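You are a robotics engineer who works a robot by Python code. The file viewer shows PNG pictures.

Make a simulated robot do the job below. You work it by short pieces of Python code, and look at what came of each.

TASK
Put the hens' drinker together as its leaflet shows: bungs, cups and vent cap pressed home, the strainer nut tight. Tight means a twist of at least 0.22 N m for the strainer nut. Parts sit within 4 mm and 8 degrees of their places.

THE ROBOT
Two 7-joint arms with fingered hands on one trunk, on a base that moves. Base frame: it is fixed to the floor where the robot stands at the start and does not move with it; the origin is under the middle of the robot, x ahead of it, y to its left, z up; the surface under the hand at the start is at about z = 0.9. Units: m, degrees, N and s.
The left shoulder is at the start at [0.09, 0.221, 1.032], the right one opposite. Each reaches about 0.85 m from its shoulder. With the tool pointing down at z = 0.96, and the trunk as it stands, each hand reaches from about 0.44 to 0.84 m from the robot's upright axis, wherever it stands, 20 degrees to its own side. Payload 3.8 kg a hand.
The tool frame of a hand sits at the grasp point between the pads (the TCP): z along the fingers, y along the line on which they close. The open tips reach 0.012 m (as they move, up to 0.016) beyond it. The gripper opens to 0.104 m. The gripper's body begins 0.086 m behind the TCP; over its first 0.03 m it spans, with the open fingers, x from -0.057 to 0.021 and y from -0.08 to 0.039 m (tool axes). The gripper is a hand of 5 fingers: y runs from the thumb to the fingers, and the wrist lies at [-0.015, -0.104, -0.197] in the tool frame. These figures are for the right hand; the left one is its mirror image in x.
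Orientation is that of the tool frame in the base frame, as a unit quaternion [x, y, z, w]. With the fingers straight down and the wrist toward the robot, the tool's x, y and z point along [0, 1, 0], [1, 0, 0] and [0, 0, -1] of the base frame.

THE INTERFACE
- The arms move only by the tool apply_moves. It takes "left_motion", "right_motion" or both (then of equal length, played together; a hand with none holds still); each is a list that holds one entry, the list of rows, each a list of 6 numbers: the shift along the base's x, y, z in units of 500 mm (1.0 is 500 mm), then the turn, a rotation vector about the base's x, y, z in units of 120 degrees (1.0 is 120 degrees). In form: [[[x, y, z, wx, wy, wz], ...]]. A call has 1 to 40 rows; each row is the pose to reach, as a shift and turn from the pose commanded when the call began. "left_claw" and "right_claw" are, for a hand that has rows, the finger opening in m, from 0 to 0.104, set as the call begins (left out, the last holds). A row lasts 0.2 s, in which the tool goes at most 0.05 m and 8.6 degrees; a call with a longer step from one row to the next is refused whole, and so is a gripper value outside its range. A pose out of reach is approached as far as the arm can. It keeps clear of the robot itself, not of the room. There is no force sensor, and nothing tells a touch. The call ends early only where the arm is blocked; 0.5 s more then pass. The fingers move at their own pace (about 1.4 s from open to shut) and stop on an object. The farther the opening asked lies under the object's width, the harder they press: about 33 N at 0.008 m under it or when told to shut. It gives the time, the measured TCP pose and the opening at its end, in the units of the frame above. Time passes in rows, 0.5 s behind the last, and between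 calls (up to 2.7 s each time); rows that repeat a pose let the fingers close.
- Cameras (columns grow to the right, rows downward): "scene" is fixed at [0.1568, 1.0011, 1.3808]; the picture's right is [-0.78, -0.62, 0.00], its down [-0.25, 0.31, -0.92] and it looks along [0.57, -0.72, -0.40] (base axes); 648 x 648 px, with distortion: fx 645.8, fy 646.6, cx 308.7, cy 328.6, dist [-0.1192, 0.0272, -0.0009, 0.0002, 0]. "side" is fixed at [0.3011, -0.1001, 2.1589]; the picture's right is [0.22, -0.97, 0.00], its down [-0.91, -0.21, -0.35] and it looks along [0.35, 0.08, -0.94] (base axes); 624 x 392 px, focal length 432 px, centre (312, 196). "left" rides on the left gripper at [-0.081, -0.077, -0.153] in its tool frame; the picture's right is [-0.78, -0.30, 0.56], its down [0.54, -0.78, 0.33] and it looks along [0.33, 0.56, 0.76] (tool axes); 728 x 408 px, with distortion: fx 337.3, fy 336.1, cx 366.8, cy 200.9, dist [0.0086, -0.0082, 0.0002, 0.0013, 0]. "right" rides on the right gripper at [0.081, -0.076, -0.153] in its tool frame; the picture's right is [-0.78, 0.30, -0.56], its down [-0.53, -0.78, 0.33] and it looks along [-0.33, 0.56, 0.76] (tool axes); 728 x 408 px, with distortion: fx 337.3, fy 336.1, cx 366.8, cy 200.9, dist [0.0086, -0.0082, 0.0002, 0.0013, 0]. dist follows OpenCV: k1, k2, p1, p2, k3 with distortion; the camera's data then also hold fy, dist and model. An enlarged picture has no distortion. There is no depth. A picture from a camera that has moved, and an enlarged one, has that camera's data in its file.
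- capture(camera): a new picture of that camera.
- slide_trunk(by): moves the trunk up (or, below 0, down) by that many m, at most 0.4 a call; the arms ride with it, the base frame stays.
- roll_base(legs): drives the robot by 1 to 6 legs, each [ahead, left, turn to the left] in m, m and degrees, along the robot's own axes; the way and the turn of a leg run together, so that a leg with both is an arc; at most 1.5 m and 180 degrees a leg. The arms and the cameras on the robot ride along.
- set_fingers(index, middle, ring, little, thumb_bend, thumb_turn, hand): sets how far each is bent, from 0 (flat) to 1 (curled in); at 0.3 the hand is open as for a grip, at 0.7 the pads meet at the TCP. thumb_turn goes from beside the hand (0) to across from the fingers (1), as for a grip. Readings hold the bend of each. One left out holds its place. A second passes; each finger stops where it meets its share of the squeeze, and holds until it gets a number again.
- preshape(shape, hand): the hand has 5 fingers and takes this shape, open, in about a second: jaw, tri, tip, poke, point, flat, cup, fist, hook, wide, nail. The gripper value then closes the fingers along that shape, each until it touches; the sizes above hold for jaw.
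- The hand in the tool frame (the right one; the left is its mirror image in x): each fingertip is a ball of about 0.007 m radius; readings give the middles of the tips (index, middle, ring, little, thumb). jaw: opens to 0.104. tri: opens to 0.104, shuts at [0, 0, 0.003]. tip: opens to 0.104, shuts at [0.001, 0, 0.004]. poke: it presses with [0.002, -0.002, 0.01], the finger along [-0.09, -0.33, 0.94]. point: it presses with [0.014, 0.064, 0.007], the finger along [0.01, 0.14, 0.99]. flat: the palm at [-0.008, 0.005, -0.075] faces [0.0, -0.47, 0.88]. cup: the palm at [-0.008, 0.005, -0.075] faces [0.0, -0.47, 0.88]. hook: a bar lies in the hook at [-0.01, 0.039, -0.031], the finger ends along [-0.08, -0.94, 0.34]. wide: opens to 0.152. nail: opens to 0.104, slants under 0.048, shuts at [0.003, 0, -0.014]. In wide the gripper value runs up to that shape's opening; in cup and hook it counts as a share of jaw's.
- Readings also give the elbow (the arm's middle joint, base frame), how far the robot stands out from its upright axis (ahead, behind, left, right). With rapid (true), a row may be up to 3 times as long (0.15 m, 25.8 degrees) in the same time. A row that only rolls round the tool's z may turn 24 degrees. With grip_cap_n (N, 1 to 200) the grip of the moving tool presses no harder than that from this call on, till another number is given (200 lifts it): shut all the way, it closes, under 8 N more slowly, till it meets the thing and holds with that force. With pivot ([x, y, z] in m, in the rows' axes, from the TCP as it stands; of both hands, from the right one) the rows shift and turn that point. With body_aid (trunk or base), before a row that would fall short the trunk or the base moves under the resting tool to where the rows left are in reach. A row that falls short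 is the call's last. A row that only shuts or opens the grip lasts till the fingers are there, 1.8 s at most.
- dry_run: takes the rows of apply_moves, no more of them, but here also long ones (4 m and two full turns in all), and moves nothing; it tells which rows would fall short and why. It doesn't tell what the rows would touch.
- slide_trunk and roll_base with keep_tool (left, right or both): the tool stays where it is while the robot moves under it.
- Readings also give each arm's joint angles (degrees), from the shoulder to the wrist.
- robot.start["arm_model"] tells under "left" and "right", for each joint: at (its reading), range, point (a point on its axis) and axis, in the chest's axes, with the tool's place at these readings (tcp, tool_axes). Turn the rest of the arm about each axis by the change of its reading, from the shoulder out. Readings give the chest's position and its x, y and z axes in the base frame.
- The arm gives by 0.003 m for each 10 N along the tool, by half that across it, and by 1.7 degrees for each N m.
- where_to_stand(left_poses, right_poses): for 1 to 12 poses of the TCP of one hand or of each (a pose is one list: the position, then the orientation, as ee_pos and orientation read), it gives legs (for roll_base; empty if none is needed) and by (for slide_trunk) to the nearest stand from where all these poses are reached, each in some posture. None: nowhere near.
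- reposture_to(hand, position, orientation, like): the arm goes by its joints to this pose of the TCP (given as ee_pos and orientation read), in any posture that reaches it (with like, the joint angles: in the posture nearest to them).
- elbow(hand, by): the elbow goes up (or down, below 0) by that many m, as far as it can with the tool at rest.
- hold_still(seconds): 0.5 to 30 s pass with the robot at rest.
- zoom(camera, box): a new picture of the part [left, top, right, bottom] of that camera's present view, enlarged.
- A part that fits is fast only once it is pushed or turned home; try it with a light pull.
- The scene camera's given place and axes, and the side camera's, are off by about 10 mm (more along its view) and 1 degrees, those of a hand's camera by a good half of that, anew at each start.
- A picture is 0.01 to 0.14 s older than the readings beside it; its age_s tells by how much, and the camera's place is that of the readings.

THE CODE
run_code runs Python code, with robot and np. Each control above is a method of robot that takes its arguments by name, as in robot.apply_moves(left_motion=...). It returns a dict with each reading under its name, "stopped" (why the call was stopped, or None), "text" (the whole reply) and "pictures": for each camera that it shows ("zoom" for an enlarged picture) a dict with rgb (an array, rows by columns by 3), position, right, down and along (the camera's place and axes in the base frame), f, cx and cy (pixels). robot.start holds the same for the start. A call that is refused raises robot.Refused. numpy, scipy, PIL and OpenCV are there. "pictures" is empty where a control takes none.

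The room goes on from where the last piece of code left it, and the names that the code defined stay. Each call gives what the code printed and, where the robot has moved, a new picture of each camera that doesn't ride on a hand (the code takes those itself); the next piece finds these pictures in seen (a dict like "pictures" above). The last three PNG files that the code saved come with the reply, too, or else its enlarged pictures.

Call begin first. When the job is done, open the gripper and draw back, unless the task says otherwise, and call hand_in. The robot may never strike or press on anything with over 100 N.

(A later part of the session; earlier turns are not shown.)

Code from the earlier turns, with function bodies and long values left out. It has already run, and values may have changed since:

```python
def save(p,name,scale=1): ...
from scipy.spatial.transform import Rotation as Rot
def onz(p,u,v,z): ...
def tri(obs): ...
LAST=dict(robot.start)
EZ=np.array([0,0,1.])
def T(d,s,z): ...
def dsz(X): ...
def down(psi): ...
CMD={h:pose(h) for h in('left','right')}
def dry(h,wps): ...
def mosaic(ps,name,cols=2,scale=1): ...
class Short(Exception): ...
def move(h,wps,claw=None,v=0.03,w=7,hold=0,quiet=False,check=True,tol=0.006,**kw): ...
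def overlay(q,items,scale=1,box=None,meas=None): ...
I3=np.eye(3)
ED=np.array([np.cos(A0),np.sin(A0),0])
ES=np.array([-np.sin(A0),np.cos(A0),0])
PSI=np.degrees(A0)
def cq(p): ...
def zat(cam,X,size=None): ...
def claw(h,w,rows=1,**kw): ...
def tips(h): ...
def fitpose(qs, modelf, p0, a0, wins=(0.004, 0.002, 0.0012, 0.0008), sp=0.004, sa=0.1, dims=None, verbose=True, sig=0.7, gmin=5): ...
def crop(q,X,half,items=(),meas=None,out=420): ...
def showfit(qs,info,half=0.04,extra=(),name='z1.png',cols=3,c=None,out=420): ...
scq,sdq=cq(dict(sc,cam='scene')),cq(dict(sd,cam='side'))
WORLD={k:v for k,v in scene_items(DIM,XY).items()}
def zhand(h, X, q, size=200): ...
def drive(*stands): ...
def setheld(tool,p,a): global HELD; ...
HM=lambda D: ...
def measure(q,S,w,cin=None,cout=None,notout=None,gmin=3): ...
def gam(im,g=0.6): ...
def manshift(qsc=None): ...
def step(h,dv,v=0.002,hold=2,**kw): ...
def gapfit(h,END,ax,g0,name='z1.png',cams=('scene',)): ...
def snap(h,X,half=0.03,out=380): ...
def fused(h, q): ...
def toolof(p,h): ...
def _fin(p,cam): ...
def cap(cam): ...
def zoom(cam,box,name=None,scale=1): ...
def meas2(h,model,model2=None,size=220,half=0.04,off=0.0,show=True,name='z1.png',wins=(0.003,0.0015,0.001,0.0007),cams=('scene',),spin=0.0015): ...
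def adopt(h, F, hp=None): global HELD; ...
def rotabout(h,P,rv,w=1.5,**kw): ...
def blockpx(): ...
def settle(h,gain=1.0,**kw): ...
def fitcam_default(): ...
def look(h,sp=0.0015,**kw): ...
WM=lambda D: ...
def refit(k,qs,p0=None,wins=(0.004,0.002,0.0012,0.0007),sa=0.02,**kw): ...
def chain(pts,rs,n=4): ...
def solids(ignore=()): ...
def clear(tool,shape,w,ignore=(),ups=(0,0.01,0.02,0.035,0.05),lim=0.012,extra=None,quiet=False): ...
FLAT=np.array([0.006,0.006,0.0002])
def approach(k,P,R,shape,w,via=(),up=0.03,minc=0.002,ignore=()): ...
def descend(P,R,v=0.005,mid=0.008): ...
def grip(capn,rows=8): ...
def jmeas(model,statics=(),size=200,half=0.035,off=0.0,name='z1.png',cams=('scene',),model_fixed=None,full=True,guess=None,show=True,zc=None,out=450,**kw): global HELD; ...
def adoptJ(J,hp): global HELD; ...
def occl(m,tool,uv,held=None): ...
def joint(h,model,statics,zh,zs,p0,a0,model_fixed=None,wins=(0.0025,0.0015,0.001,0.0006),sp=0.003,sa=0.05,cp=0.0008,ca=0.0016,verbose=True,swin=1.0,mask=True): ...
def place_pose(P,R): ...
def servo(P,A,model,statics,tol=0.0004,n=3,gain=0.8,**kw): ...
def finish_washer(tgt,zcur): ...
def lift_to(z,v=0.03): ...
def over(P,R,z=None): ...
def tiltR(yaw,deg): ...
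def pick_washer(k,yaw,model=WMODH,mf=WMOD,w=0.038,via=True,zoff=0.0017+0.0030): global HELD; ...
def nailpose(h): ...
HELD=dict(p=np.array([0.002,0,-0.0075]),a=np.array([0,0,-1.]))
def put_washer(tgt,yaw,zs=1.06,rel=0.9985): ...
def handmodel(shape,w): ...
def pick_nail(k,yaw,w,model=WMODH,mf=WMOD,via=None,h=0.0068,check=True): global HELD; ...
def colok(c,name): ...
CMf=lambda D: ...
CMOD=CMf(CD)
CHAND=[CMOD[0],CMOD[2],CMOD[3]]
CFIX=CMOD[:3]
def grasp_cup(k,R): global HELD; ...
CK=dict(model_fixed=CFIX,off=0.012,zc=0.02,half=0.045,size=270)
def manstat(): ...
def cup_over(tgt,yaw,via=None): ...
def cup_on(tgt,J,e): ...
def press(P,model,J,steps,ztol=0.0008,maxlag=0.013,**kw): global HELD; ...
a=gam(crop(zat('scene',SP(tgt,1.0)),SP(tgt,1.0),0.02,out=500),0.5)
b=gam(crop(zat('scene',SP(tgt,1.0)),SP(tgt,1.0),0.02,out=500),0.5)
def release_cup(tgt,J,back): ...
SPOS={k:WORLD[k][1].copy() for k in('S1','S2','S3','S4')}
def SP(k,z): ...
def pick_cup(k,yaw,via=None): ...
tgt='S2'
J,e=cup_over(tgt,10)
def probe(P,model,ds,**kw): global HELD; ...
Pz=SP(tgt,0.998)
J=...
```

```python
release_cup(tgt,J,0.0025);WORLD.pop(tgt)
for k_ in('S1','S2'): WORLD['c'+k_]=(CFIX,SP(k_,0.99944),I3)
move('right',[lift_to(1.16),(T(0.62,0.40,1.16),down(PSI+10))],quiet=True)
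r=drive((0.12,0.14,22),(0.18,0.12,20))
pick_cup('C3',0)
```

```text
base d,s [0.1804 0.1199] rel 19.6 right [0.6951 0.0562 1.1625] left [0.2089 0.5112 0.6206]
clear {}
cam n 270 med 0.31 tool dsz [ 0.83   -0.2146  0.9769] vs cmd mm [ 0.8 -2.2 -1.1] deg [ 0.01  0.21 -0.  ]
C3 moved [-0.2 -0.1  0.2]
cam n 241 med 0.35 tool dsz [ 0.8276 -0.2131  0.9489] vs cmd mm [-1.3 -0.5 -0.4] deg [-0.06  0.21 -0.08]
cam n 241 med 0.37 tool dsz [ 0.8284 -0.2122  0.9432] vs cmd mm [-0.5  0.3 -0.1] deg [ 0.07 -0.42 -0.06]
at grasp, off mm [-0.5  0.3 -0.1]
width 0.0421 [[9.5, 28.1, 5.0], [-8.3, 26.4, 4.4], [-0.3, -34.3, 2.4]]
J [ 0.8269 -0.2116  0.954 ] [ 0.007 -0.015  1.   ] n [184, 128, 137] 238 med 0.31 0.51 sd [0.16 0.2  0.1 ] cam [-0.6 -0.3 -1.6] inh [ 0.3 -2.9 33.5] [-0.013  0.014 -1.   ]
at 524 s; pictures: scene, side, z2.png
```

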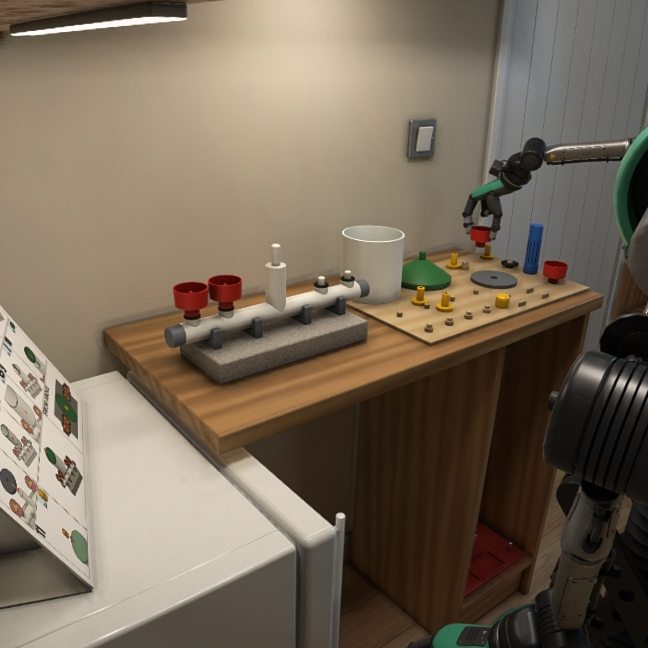

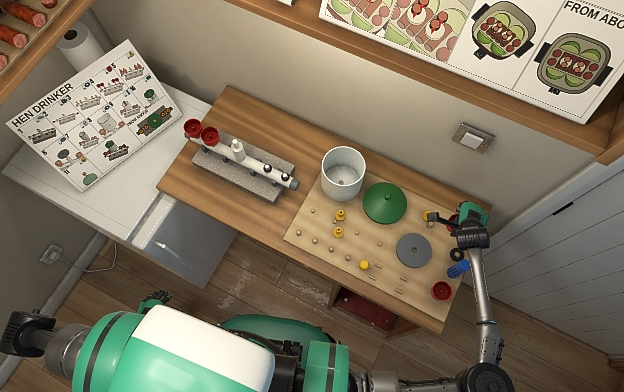

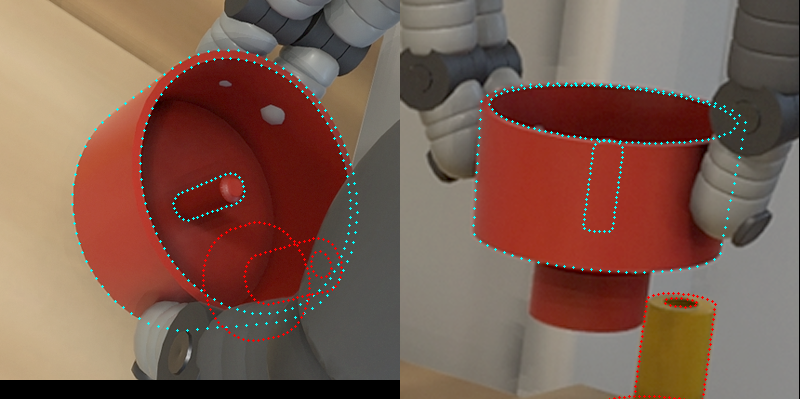

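```python
def seat_cup(tgt,yaw):
    J,e=cup_over(tgt,yaw);J,hp=cup_on(tgt,J,e)
    o=dsz(J[0]-SP(tgt,1.011))*1000
    if o[2]>-3.5 or np.hypot(o[0],o[1])>1.0: raise Short('not on')
    Pz=SP(tgt,0.998);J,o,lag=probe(Pz,CHAND,-(J[0][2]-0.9994)-0.006,**CK)
    if o[2]>1.9: raise Short('not home')
    J,o,lag=probe(Pz,CHAND,0.0095,**CK)
    if o[2]>1.9 or lag[2]>-1.5: raise Short('not latched')
    release_cup(tgt,J,0.003);WORLD.pop(tgt)
seat_cup('S3',10)
```

```text
{}
J [0.7265 0.3519 1.0166] [-0.02   0.022  1.   ] n [168, 131, 154] 316 med 0.26 0.39 sd [0.16 0.18 0.08] cam [ 0.7  0.  -0.5] inh [ 0.1 -3.1 33.2] [ 0.012  0.002 -1.   ]
   offset mm [0.25 1.12 2.64] tilt 1.7
J [0.7268 0.3508 1.0138] [-0.019  0.023  1.   ] n [171, 131, 153] 305 med 0.26 0.36 sd [0.16 0.18 0.09] cam [-0.2  0.6 -0.4] inh [ 0.2 -3.1 33.2] [ 0.013  0.002 -1.   ]
   offset mm [ 0.63  0.   -0.2 ] tilt 1.7
J [0.7269 0.3505 1.0139] [-0.018  0.024  1.   ] n [170, 130, 154] 305 med 0.27 0.37 sd [0.16 0.18 0.09] cam [-0.1  0.7 -0.5] inh [-0.2 -3.1 33.1] [ 0.013  0.003 -1.   ]
   offset mm [ 0.67 -0.32 -0.08] tilt 1.7
J [0.7262 0.3512 1.0145] [-0.018  0.024  1.   ] n [171, 130, 156] 307 med 0.26 0.42 sd [0.16 0.18 0.08] cam [ 0.7 -0.4 -0.4] inh [-0.2 -3.  33.3] [ 0.013  0.002 -1.   ]
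   offset mm [-0.    0.43  0.46] tilt 1.7
J [0.7258 0.3508 1.0064] [-0.018  0.024  1.   ] n [173, 129, 154] 272 med 0.26 0.38 sd [0.16 0.18 0.09] cam [ 0.7  1.1 -1.4] inh [-0.2 -3.1 33.2] [ 0.013  0.003 -1.   ]
on? [-0.4309  0.0267 -4.5922] lag [-0.4211 -0.1301  0.3733]
step -13.007823043255868 gap [ 0.04 -0.06  1.56] axis [-0.  0.  1.] lag [ 0.2 -1.1  5.7] inh [ 0.6 -3.1 32.3]
step 9.5 gap [-0.05 -0.01  1.58] axis [0.001 0.    1.   ] lag [ 0.2 -1.3 -2.5] inh [ 0.9 -3.1 33.7]
at 548 s; pictures: scene, side, z2.png, z3.png
```

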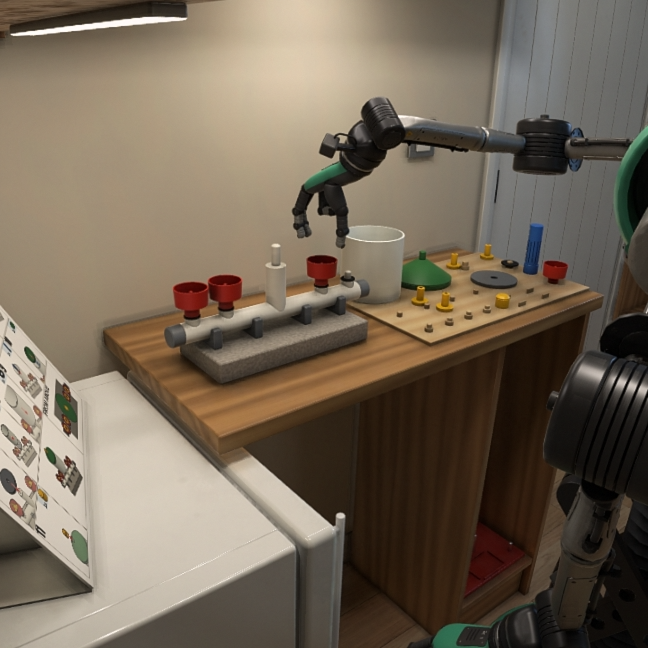

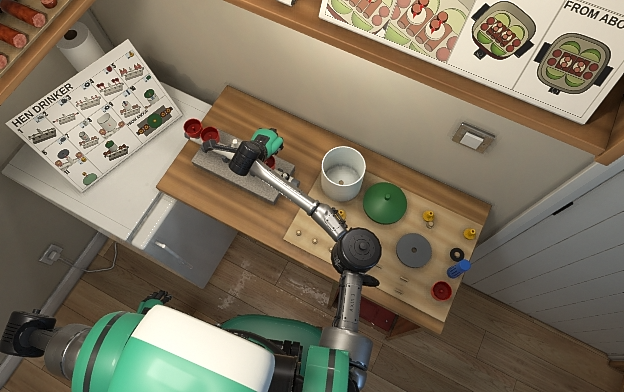

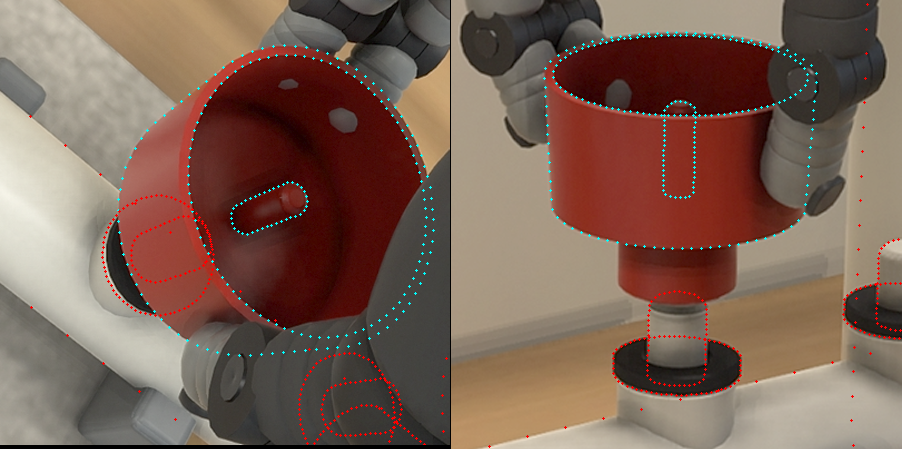

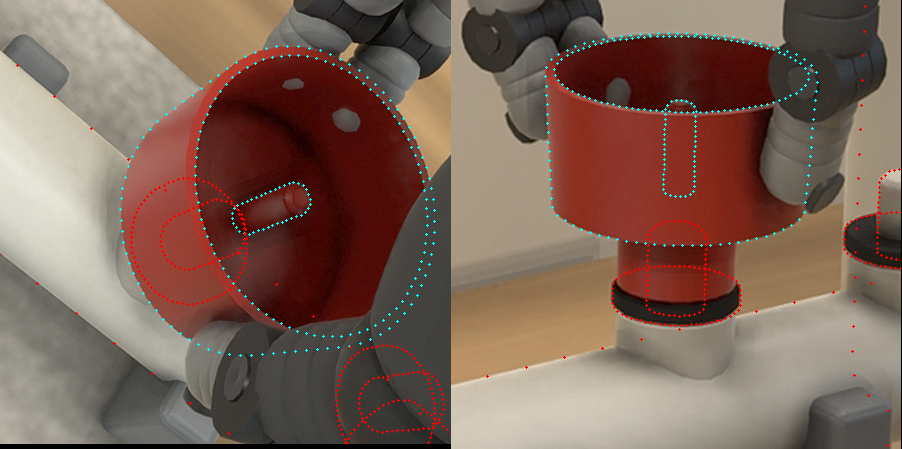

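```python
WORLD['cS3']=(CFIX,SP('S3',0.9995),I3)
for yaw in(-60,-45,10,20):
    R=down(PSI+yaw);P=WORLD['C4'][1]+0.034*EZ
    print(yaw,clear((P,R),'tri',0.066,['C4'],lim=0.03,ups=(0,.02,.04,.06,.08,.1)),dry('right',[lift_to(1.15),over(P,R,1.15),(P,R)]).split('\n')[0][:200])
```

```text
-60 {'N': (24.2, 'index')} every row is in reach
-45 {'N': (14.0, 'index')} every row is in reach
10 {'N': (8.9, 'middle')} every row is in reach
20 {'N': (10.0, 'little')} right hand would fall short: row 2, 3 (row 2: joint 7 at its end (1 is at the shoulder); short by 0.039 m and 1.0 degrees; another posture of the arm reaches the last pose; with body_aid the robot loo
at 548 s; pictures: scene, side
```

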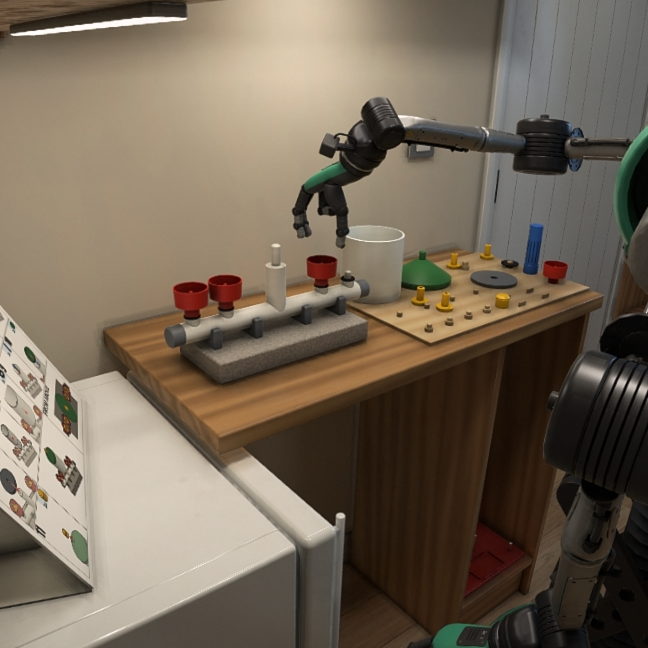

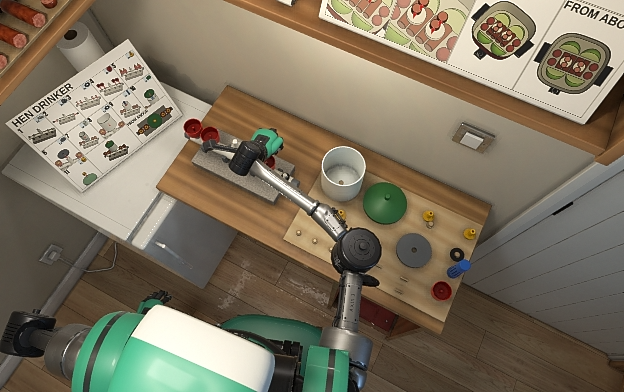

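```python
pick_cup('C4',-60)
```

```text
clear {}
cam n 342 med 0.29 tool dsz [ 0.6405 -0.2525  0.9779] vs cmd mm [-0.9 -0.6 -0.2] deg [0.31 0.04 0.1 ]
C4 moved [-0.3  0.2  0.4]
cam n 319 med 0.36 tool dsz [ 0.6403 -0.2511  0.9498] vs cmd mm [-0.8  0.6  0.3] deg [ 0.02  0.2  -0.4 ]
cam n 304 med 0.35 tool dsz [ 0.6409 -0.2528  0.9432] vs cmd mm [-0.2 -1.1 -0.2] deg [-0.3  -0.15  0.09]
at grasp, off mm [-0.2 -1.1 -0.2]
width 0.0426 [[9.9, 28.9, 3.5], [-8.3, 28.1, 3.3], [-0.5, -33.0, 3.2]]
J [ 0.6407 -0.251   0.9559] [0.019 0.002 1.   ] n [183, 130, 144] 295 med 0.3 0.35 sd [0.13 0.23 0.11] cam [-0.5 -0.8 -0.2] inh [ 0.7 -1.8 33.8] [ 0.018  0.014 -1.   ]
at 565 s; pictures: scene, side, z2.png
```

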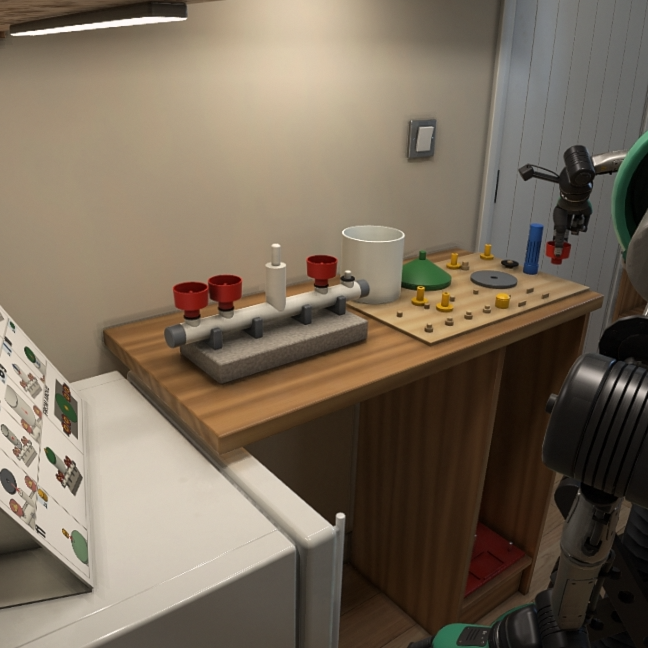

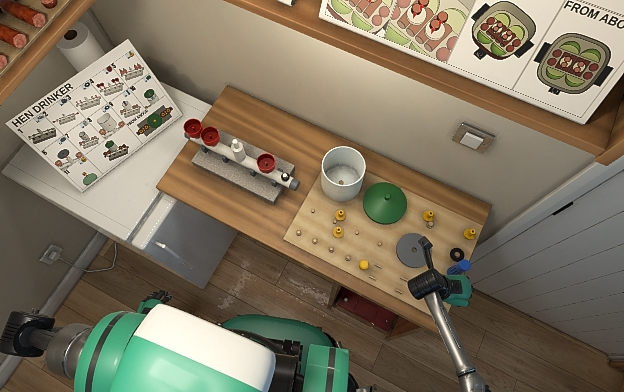

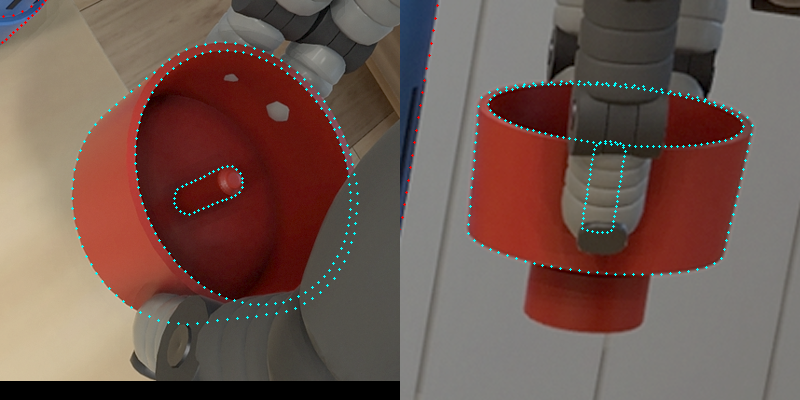

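```python
assert 'C4' not in WORLD and 0.038<LAST['right_gripper_width']<0.05 and abs(HELD['a'][2])>0.995
seat_cup('S4',5)
WORLD['cS4']=(CFIX,SP('S4',0.9995),I3)
```

```text
{}
numpy/_core/fromnumeric.py:3860: RuntimeWarning: Mean of empty slice.
  return _methods._mean(a, axis=axis, dtype=dtype,
numpy/_core/_methods.py:144: RuntimeWarning: invalid value encountered in scalar divide
  ret = ret.dtype.type(ret / rcount)
J [0.7269 0.29   1.0151] [0.007 0.002 1.   ] n [0, 0, 0] 536 med nan 0.41 sd [3. 3. 3.] cam [ 0.7  0.7 -0.1] inh [-0.  -2.6 33.6] [ 0.019  0.014 -1.   ]
   offset mm [ 0.71 -0.68  1.15] tilt 0.4
J [0.7264 0.2903 1.0144] [0.006 0.002 1.   ] n [0, 0, 0] 532 med nan 0.42 sd [3. 3. 3.] cam [ 0.4  0.5 -0.4] inh [-0.4 -3.1 33.3] [ 0.019  0.015 -1.   ]
   offset mm [ 0.16 -0.44  0.43] tilt 0.4
J [0.7255 0.2893 1.0073] [0.006 0.003 1.   ] n [0, 0, 0] 484 med nan 0.37 sd [3. 3. 3.] cam [ 0.1  1.4 -1.2] inh [-1.8 -3.3 32. ] [ 0.019  0.015 -1.   ]
on? [-0.6571 -1.3993 -3.7342] lag [-0.6114  0.2408  0.0663]
Traceback (most recent call last):
  File "code93", line 3, in <module>
    seat_cup('S4',5)
    ~~~~~~~~^^^^^^^^
  File "code90", line 5, in seat_cup
    if o[2]>-3.5 or np.hypot(o[0],o[1])>1.0: raise Short('not on')
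                                             ^^^^^^^^^^^^^^^^^^^^^
Short: not on
at 578 s; pictures: scene, side, z2.png, z3.png
```

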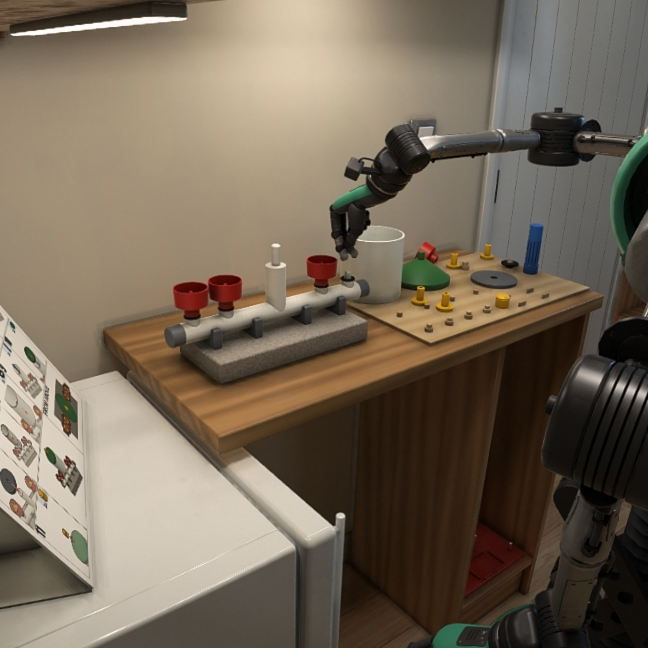

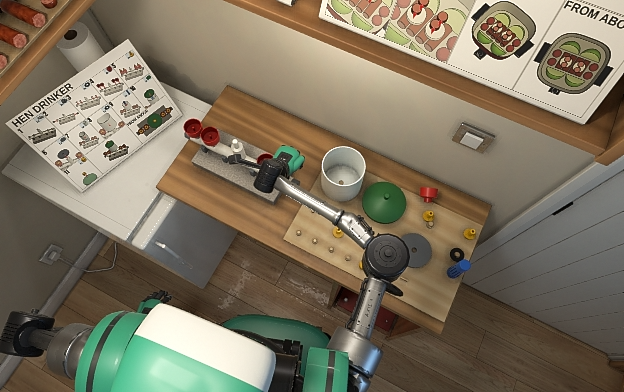

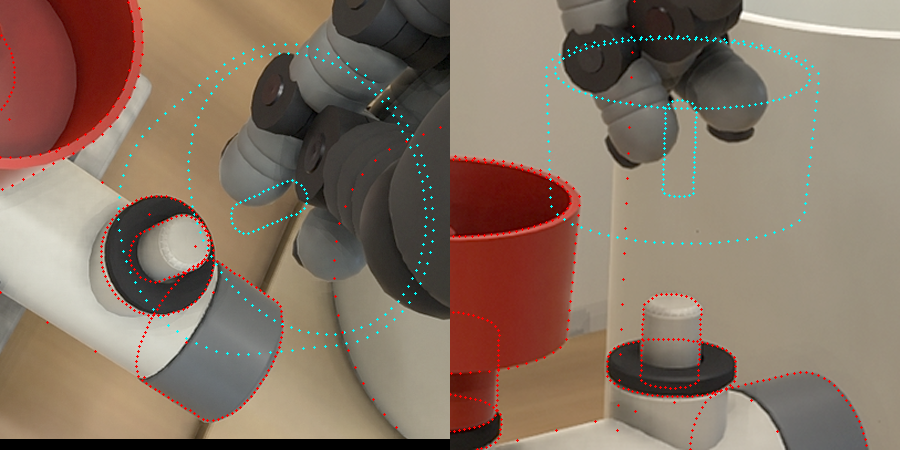

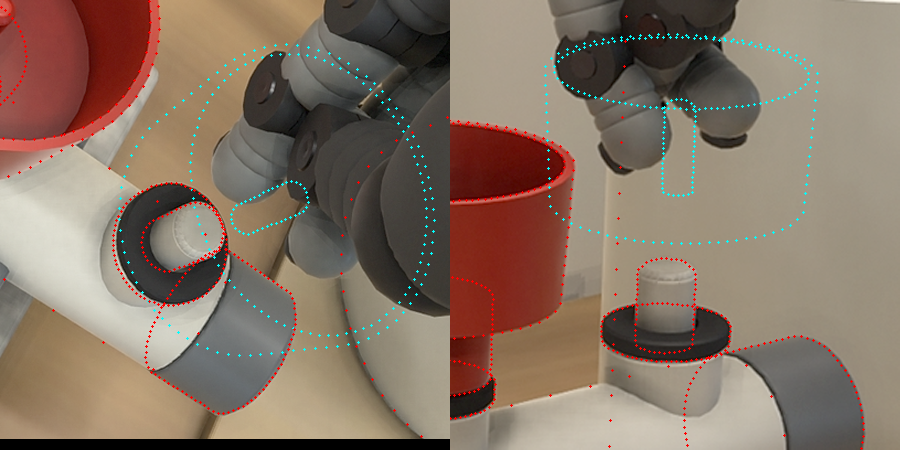

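```python
print(LAST['right_gripper_width'],tips('right')*1000,LAST['right_bend'])
step('right',0.04*EZ,v=0.01,quiet=True);claw('right',0.066,rows=3)
move('right',[lift_to(1.16),(T(0.62,0.36,1.16),down(PSI+10))],quiet=True)
X_,e_=tri([(scq,428,252),(sdq,428,194)]);print(dsz(X_),e_)
za,zb=zat('scene',X_),zat('side',X_)
mosaic([gam(overlay(za,WORLD.values()),0.7),gam(overlay(zb,WORLD.values(),1.6),0.7)],'z1.png')
```

```text
0.0 [[  6.6   0.2   1.7]
 [-10.8  -6.8  -2.1]
 [-25.5  -3.5 -65.8]
 [-37.5  -4.8 -72. ]
 [ -1.2  10.6  -3.7]] [0.72, 0.75, 1.0, 1.0, 0.75, 1.0]
[ 0.8987 -0.109   0.9378] [0.0004 0.0004]
at 583 s; pictures: scene, side, z1.png
```

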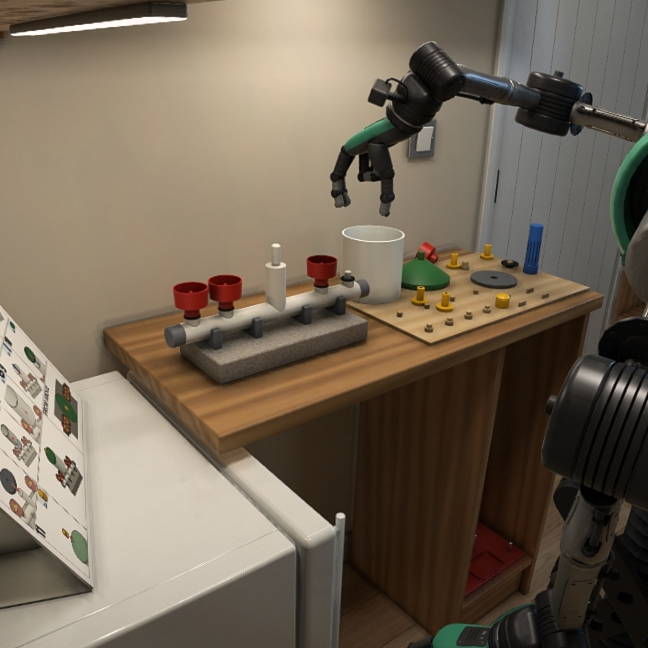

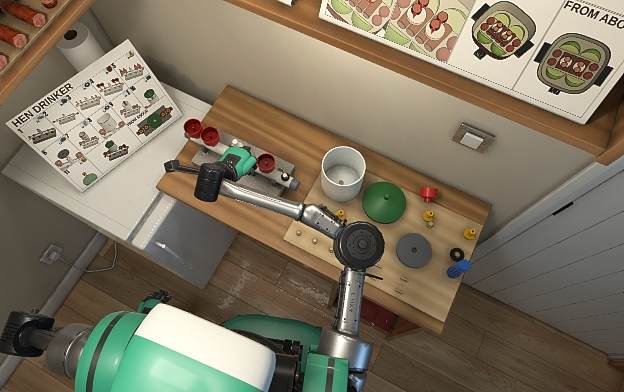

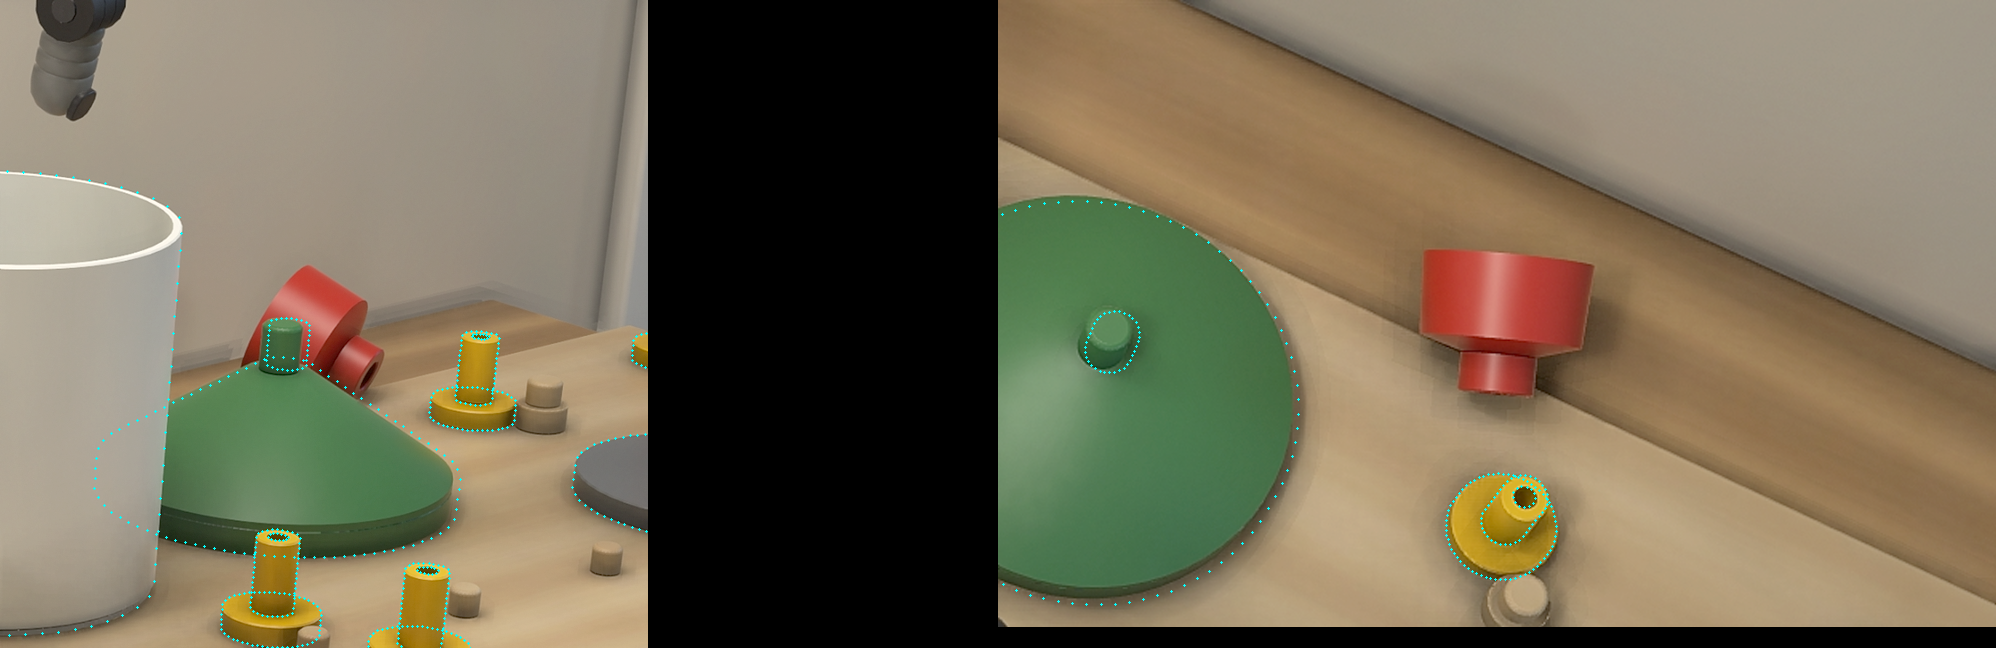

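```python
a0=T(np.cos(np.radians(23))*np.cos(np.radians(22)),np.sin(np.radians(23))*np.cos(np.radians(22)),np.sin(np.radians(22)))
p0=tri([(za,370,374),(zb,(1497-998)/1.6,390/1.6)])[0];print(dsz(p0))
Fc=fitpose([za,zb],CFIX[:2],p0,a0,sp=0.006,sa=0.2,wins=(0.005,0.003,0.0015,0.001,0.0006))
print('elev',np.degrees(np.arcsin(Fc[1][2])),'azim',np.degrees(np.arctan2(Fc[1]@ES,Fc[1]@ED)),'centre',dsz(Fc[0]+0.03*Fc[1]))
Fl=refit('L',[za,zb,zat('side',WORLD['L'][1]),zat('scene',WORLD['L'][1]+0.03*EZ)],sp=FLAT,sa=0.003)
zs1=cq(zoom('scene',[370,85,478,193]));zs2=cq(zoom('side',[422,104,526,169]))
mosaic(showfit([za,zb],Fc[2],0.045,name=None,c=Fc[0]+0.02*Fc[1],out=392)+[zs1['rgb'][::1][128:520],zs2['rgb']],'z1.png',cols=2)
```

```text
[ 0.8815 -0.1206  0.9205]
fit dsz [ 0.8816 -0.1199  0.9196] axis [0.8755 0.3375 0.3458] n [79, 83] med 0.39 sd mm [0.14 0.17 0.16] deg [0.3 0.3] {}
elev 20.228967328598923 azim 21.08147861848083 centre [ 0.9079 -0.1098  0.93  ]
fit dsz [ 0.8205 -0.0009  0.9091] axis [0.0005 0.0011 1.    ] n [89, 45, 61, 86] med 0.21 sd mm [0.08 0.11 0.08] deg [0.1 0.1] {}
L moved [1.  2.6 0.1]
at 583 s; pictures: z1.png
```

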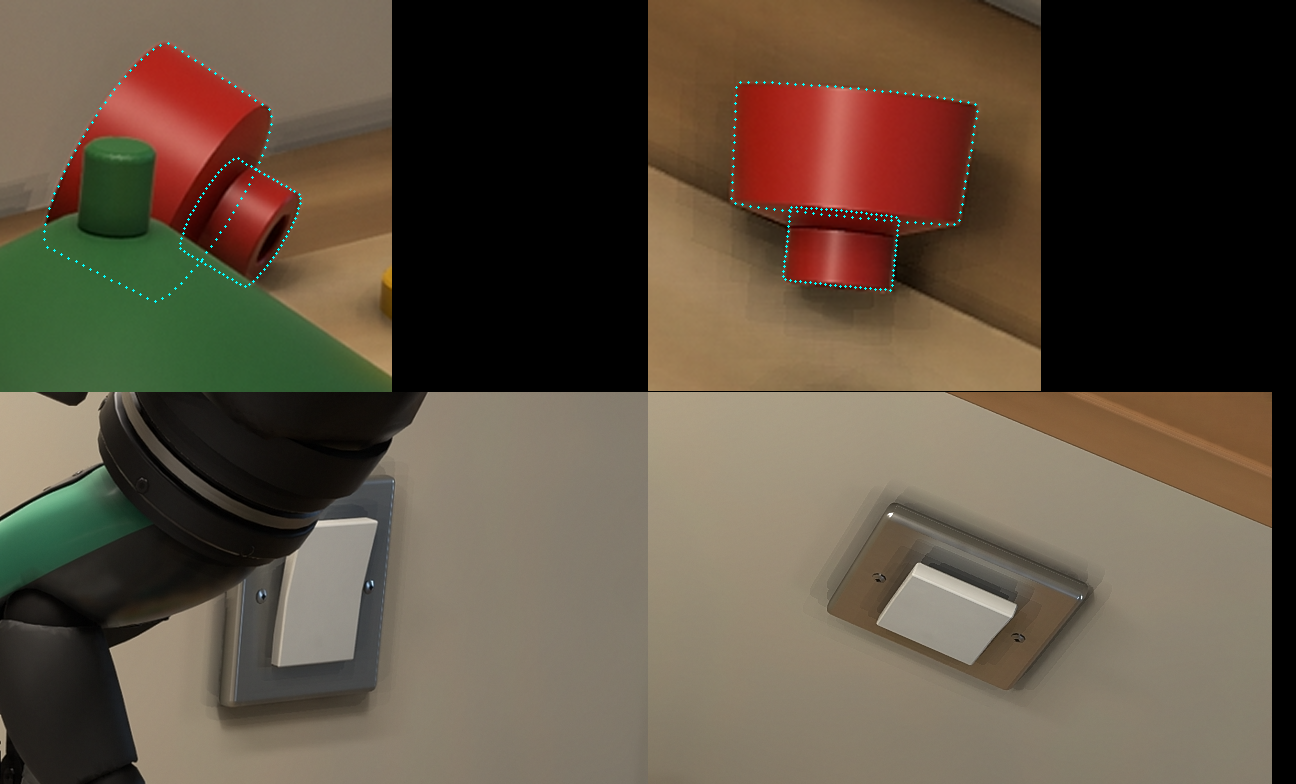

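```python
sw1=tri([(zs1,261,596-392+128),(zs2,879-648,577-392)]);sw2=tri([(zs1,369,586-392+128),(zs2,1018-648,638-392)]);print('switch screws',dsz(sw1[0]),dsz(sw2[0]),sw1[1],sw2[1])
print('table back',dsz(onz(zb,(1400-998)/1.6,100/1.6,0.9)),dsz(onz(zb,(1800-998)/1.6,283/1.6,0.9)))
WORLD['C4']=(CFIX[:2],Fc[0],Fc[2]['R'])
aC=Fc[1];hC=aC*[1,1,0];hC/=np.linalg.norm(hC);yC=np.cross(-EZ,hC)
def lyingpose(lean,roll=0):
    # lean>0: the wrist leans toward the cup's opening
    z=-(np.cos(np.radians(lean))*EZ+np.sin(np.radians(lean))*hC);x=np.cross(yC,z)
    R=Rot.from_matrix(np.c_[x,yC,z]);R=Rot.from_rotvec(np.radians(roll)*aC)*R
    c=Fc[0]+0.0305*aC;return c-R.apply([0,0,0.0036]),R
for lean in(0,-5,-10,-15):
  for roll in(0,15,-15):
    tp=lyingpose(lean,roll);hm=np.vstack(list(handmodel('tri',0.068).values()));P=tp[0]+tp[1].apply(hm[:,:3])
    cam=tp[0]+tp[1].apply([0.085,-0.083,-0.163])
    print(lean,roll,'alpha',round(np.degrees(np.arccos(-tp[1].apply([0,0,1])@aC))),'max d',(dsz(P)[:,0]+hm[:,3]).max().round(3),'min z',(P[:,2]-hm[:,3]).min().round(3),'cam',dsz(cam).round(3),clear(tp,'tri',0.068,['C4'],lim=0.02),dry('right',[over(*tp,1.16),tp]).split('\n')[0][:90])
```

```text
switch screws [ 0.9664 -0.1027  1.1943] [ 0.966  -0.1648  1.1945] [0.0001 0.0001] [0.0003 0.0003]
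table back [ 0.9733 -0.0534  0.9   ] [ 0.9729 -0.1969  0.9   ]
0 0 alpha 70 max d 0.98 min z 0.921 cam [ 0.958 -0.002  1.097] {} every row is in reach
0 15 alpha 70 max d 0.987 min z 0.913 cam [ 0.965 -0.037  1.113] {} every row is in reach
0 -15 alpha 70 max d 0.977 min z 0.91 cam [0.955 0.03  1.073] {} every row is in reach
-5 0 alpha 75 max d 0.966 min z 0.921 cam [ 0.944 -0.007  1.104] {} every row is in reach
-5 15 alpha 75 max d 0.974 min z 0.912 cam [ 0.952 -0.045  1.119] {} every row is in reach
-5 -15 alpha 75 max d 0.962 min z 0.91 cam [0.94  0.027 1.079] {} every row is in reach
-10 0 alpha 80 max d 0.952 min z 0.921 cam [ 0.93  -0.012  1.109] {} every row is in reach
-10 15 alpha 80 max d 0.961 min z 0.911 cam [ 0.939 -0.053  1.124] {} every row is in reach
-10 -15 alpha 80 max d 0.947 min z 0.91 cam [0.925 0.024 1.084] {'L': (19.3, 'thumb')} every row is in reach
-15 0 alpha 85 max d 0.938 min z 0.921 cam [ 0.915 -0.018  1.113] {} every row is in reach
-15 15 alpha 85 max d 0.947 min z 0.911 cam [ 0.925 -0.061  1.128] {} every row is in reach
-15 -15 alpha 85 max d 0.934 min z 0.91 cam [0.91  0.021 1.088] {'L': (18.3, 'thumb')} every row is in reach
at 583 s; pictures: scene, side
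```

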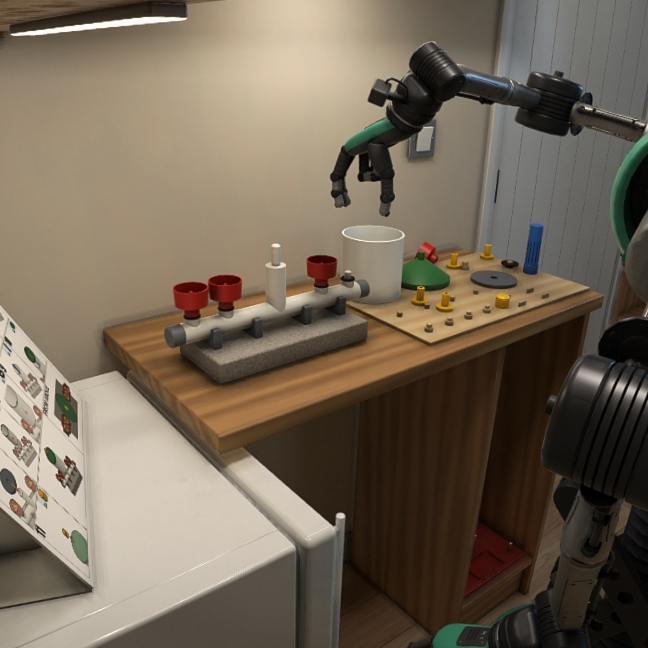

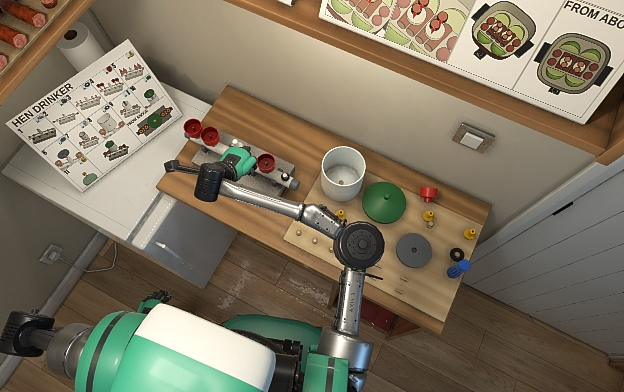

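```python
tp=lyingpose(-12);R=tp[1]
move('right',[(T(0.68,0.1,1.14),down(PSI-20)),(T(0.74,-0.11,1.09),R),(T(0.85,-0.11,1.03),R),(tp[0]+0.05*EZ-0.012*ED,R)],v=0.02,w=5,claw=0.068,hold=3)
q=settle('right')
c=Fc[0]+0.025*aC
zh=zhand('right',c,q,240)
F=fitpose([zh,zat('scene',c),zat('side',c)],CFIX[:2],Fc[0],aC,sp=0.003,sa=0.05,wins=(0.002,0.001,0.0006))
cam=q['tool'][0]+q['tool'][1].apply([0.087,-0.086,-0.167]);print(dsz(cam))
mosaic([gam(crop(zh,c,0.05,[WORLD['C4']],out=450),0.7),gam(zat('side',cam,150)['rgb'],0.7)],'z1.png')
```

```text
right dsz [ 0.8954 -0.1108  0.9841] err mm [-0.4 -0.9  0.4] deg [-0.28  0.03 -0.08] w 0.0696 q [89.5, 51.8, -99.1, 71.5, -127.3, 82.6, -61.1]
cam n 107 med 0.41 tool dsz [ 0.8955 -0.1117  0.9838] vs cmd mm [-0.1 -1.9  0.2] deg [-0.18 -0.19 -0.1 ]
fit dsz [ 0.8814 -0.1199  0.9197] axis [0.8758 0.3394 0.3431] n [106, 75, 11] med 0.48 sd mm [0.05 0.11 0.14] deg [0.2 0.2] {}
[ 0.9112 -0.0128  1.165 ]
at 591 s; pictures: scene, side, z1.png
```

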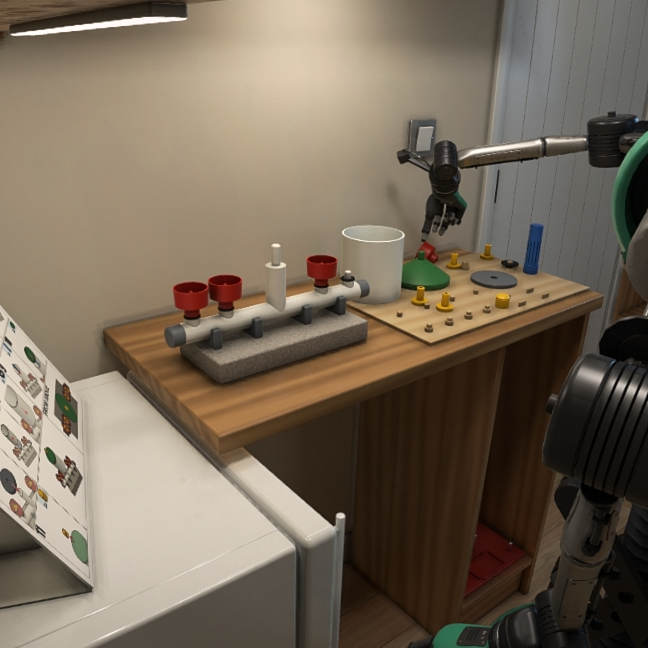

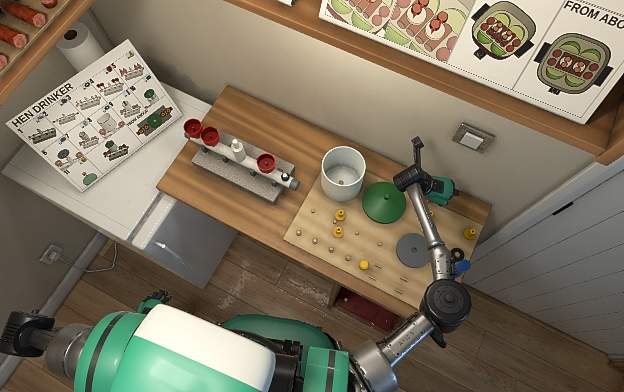

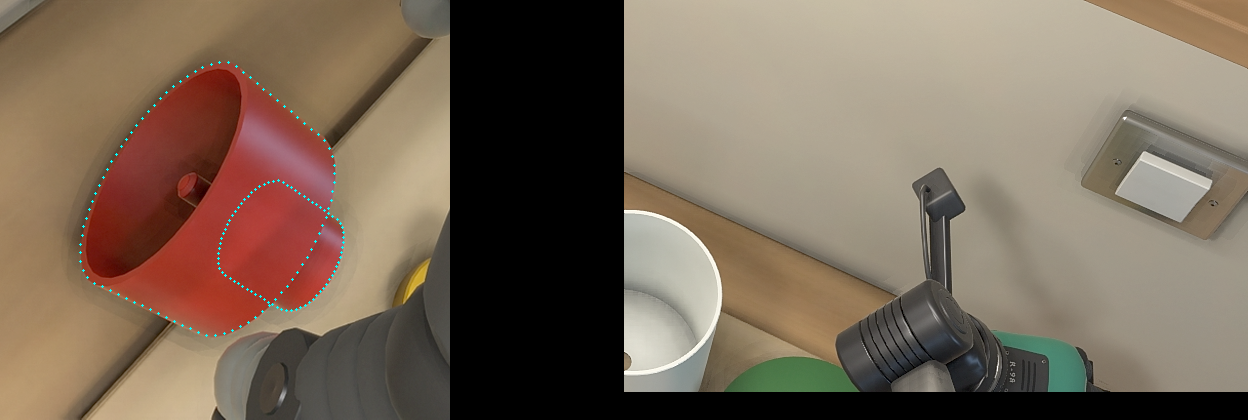

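```python
tp=lyingpose(-7);R=tp[1];print(dsz(tp[0]+R.apply([0.087,-0.086,-0.167])),clear(tp,'tri',0.068,['C4'],lim=0.025))
move('right',(tp[0]+0.04*EZ,R),v=0.005,w=2,hold=2,quiet=True)
q=descend(tp[0],R,v=0.005,mid=0.008)
a=gam(crop(zhand('right',c,q,260),c,0.05,out=400),0.7)
grip(10,rows=8)
setheld(q['tool'],Fc[0],aC);WORLD.pop('C4')
step('right',0.008*EZ,v=0.002,quiet=True);step('right',0.03*EZ-0.012*ED,v=0.005,hold=3)
def okheld(J,lo,hi):
    if not lo<LAST['right_gripper_width']<hi: raise Short('grip width %s'%LAST['right_gripper_width'])
J,hp=jmeas(CMOD[:3],model_fixed=CFIX[:2],sa=0.15,sp=0.005,off=0.025,half=0.045,size=260,name='z2.png',out=400,wins=(0.005,0.003,0.0015,0.001,0.0006));adoptJ(J,hp)
save({'rgb':a},'z1.png')
```

```text
[ 0.9385 -0.0058  1.1101] {}
cam n 82 med 0.37 tool dsz [ 0.9083 -0.1094  0.9417] vs cmd mm [ 0.4  0.4 -0. ] deg [0.38 0.01 0.  ]
cam n 81 med 0.36 tool dsz [ 0.9071 -0.1091  0.9337] vs cmd mm [-0.8  0.6 -0. ] deg [-0.41 -0.09 -0.08]
at grasp, off mm [-0.8  0.6 -0. ]
width 0.0471 [[9.6, 28.9, 3.6], [-8.9, 29.5, 4.4], [0.2, -34.3, 3.0]]
in hand mm [-29.1   0.8  10.6] [ 0.973  0.001 -0.23 ]
right dsz [ 0.8945 -0.1083  0.9719] err mm [-0.9  1.7  0.2] deg [-0.37  0.09 -0.1 ] w 0.0471 q [88.5, 47.4, -99.2, 64.8, -125.1, 84.5, -65.8]
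J [ 0.869  -0.1177  0.9579] [0.872 0.341 0.35 ] n [141, 110, 78] 44 med 0.32 0.48 sd [0.21 0.37 0.21] cam [-0.2  0.5 -0.4] inh [-29.1  -1.6  10.4] [ 0.972 -0.004 -0.233]
at 602 s; pictures: scene, side, z2.png, z1.png
```

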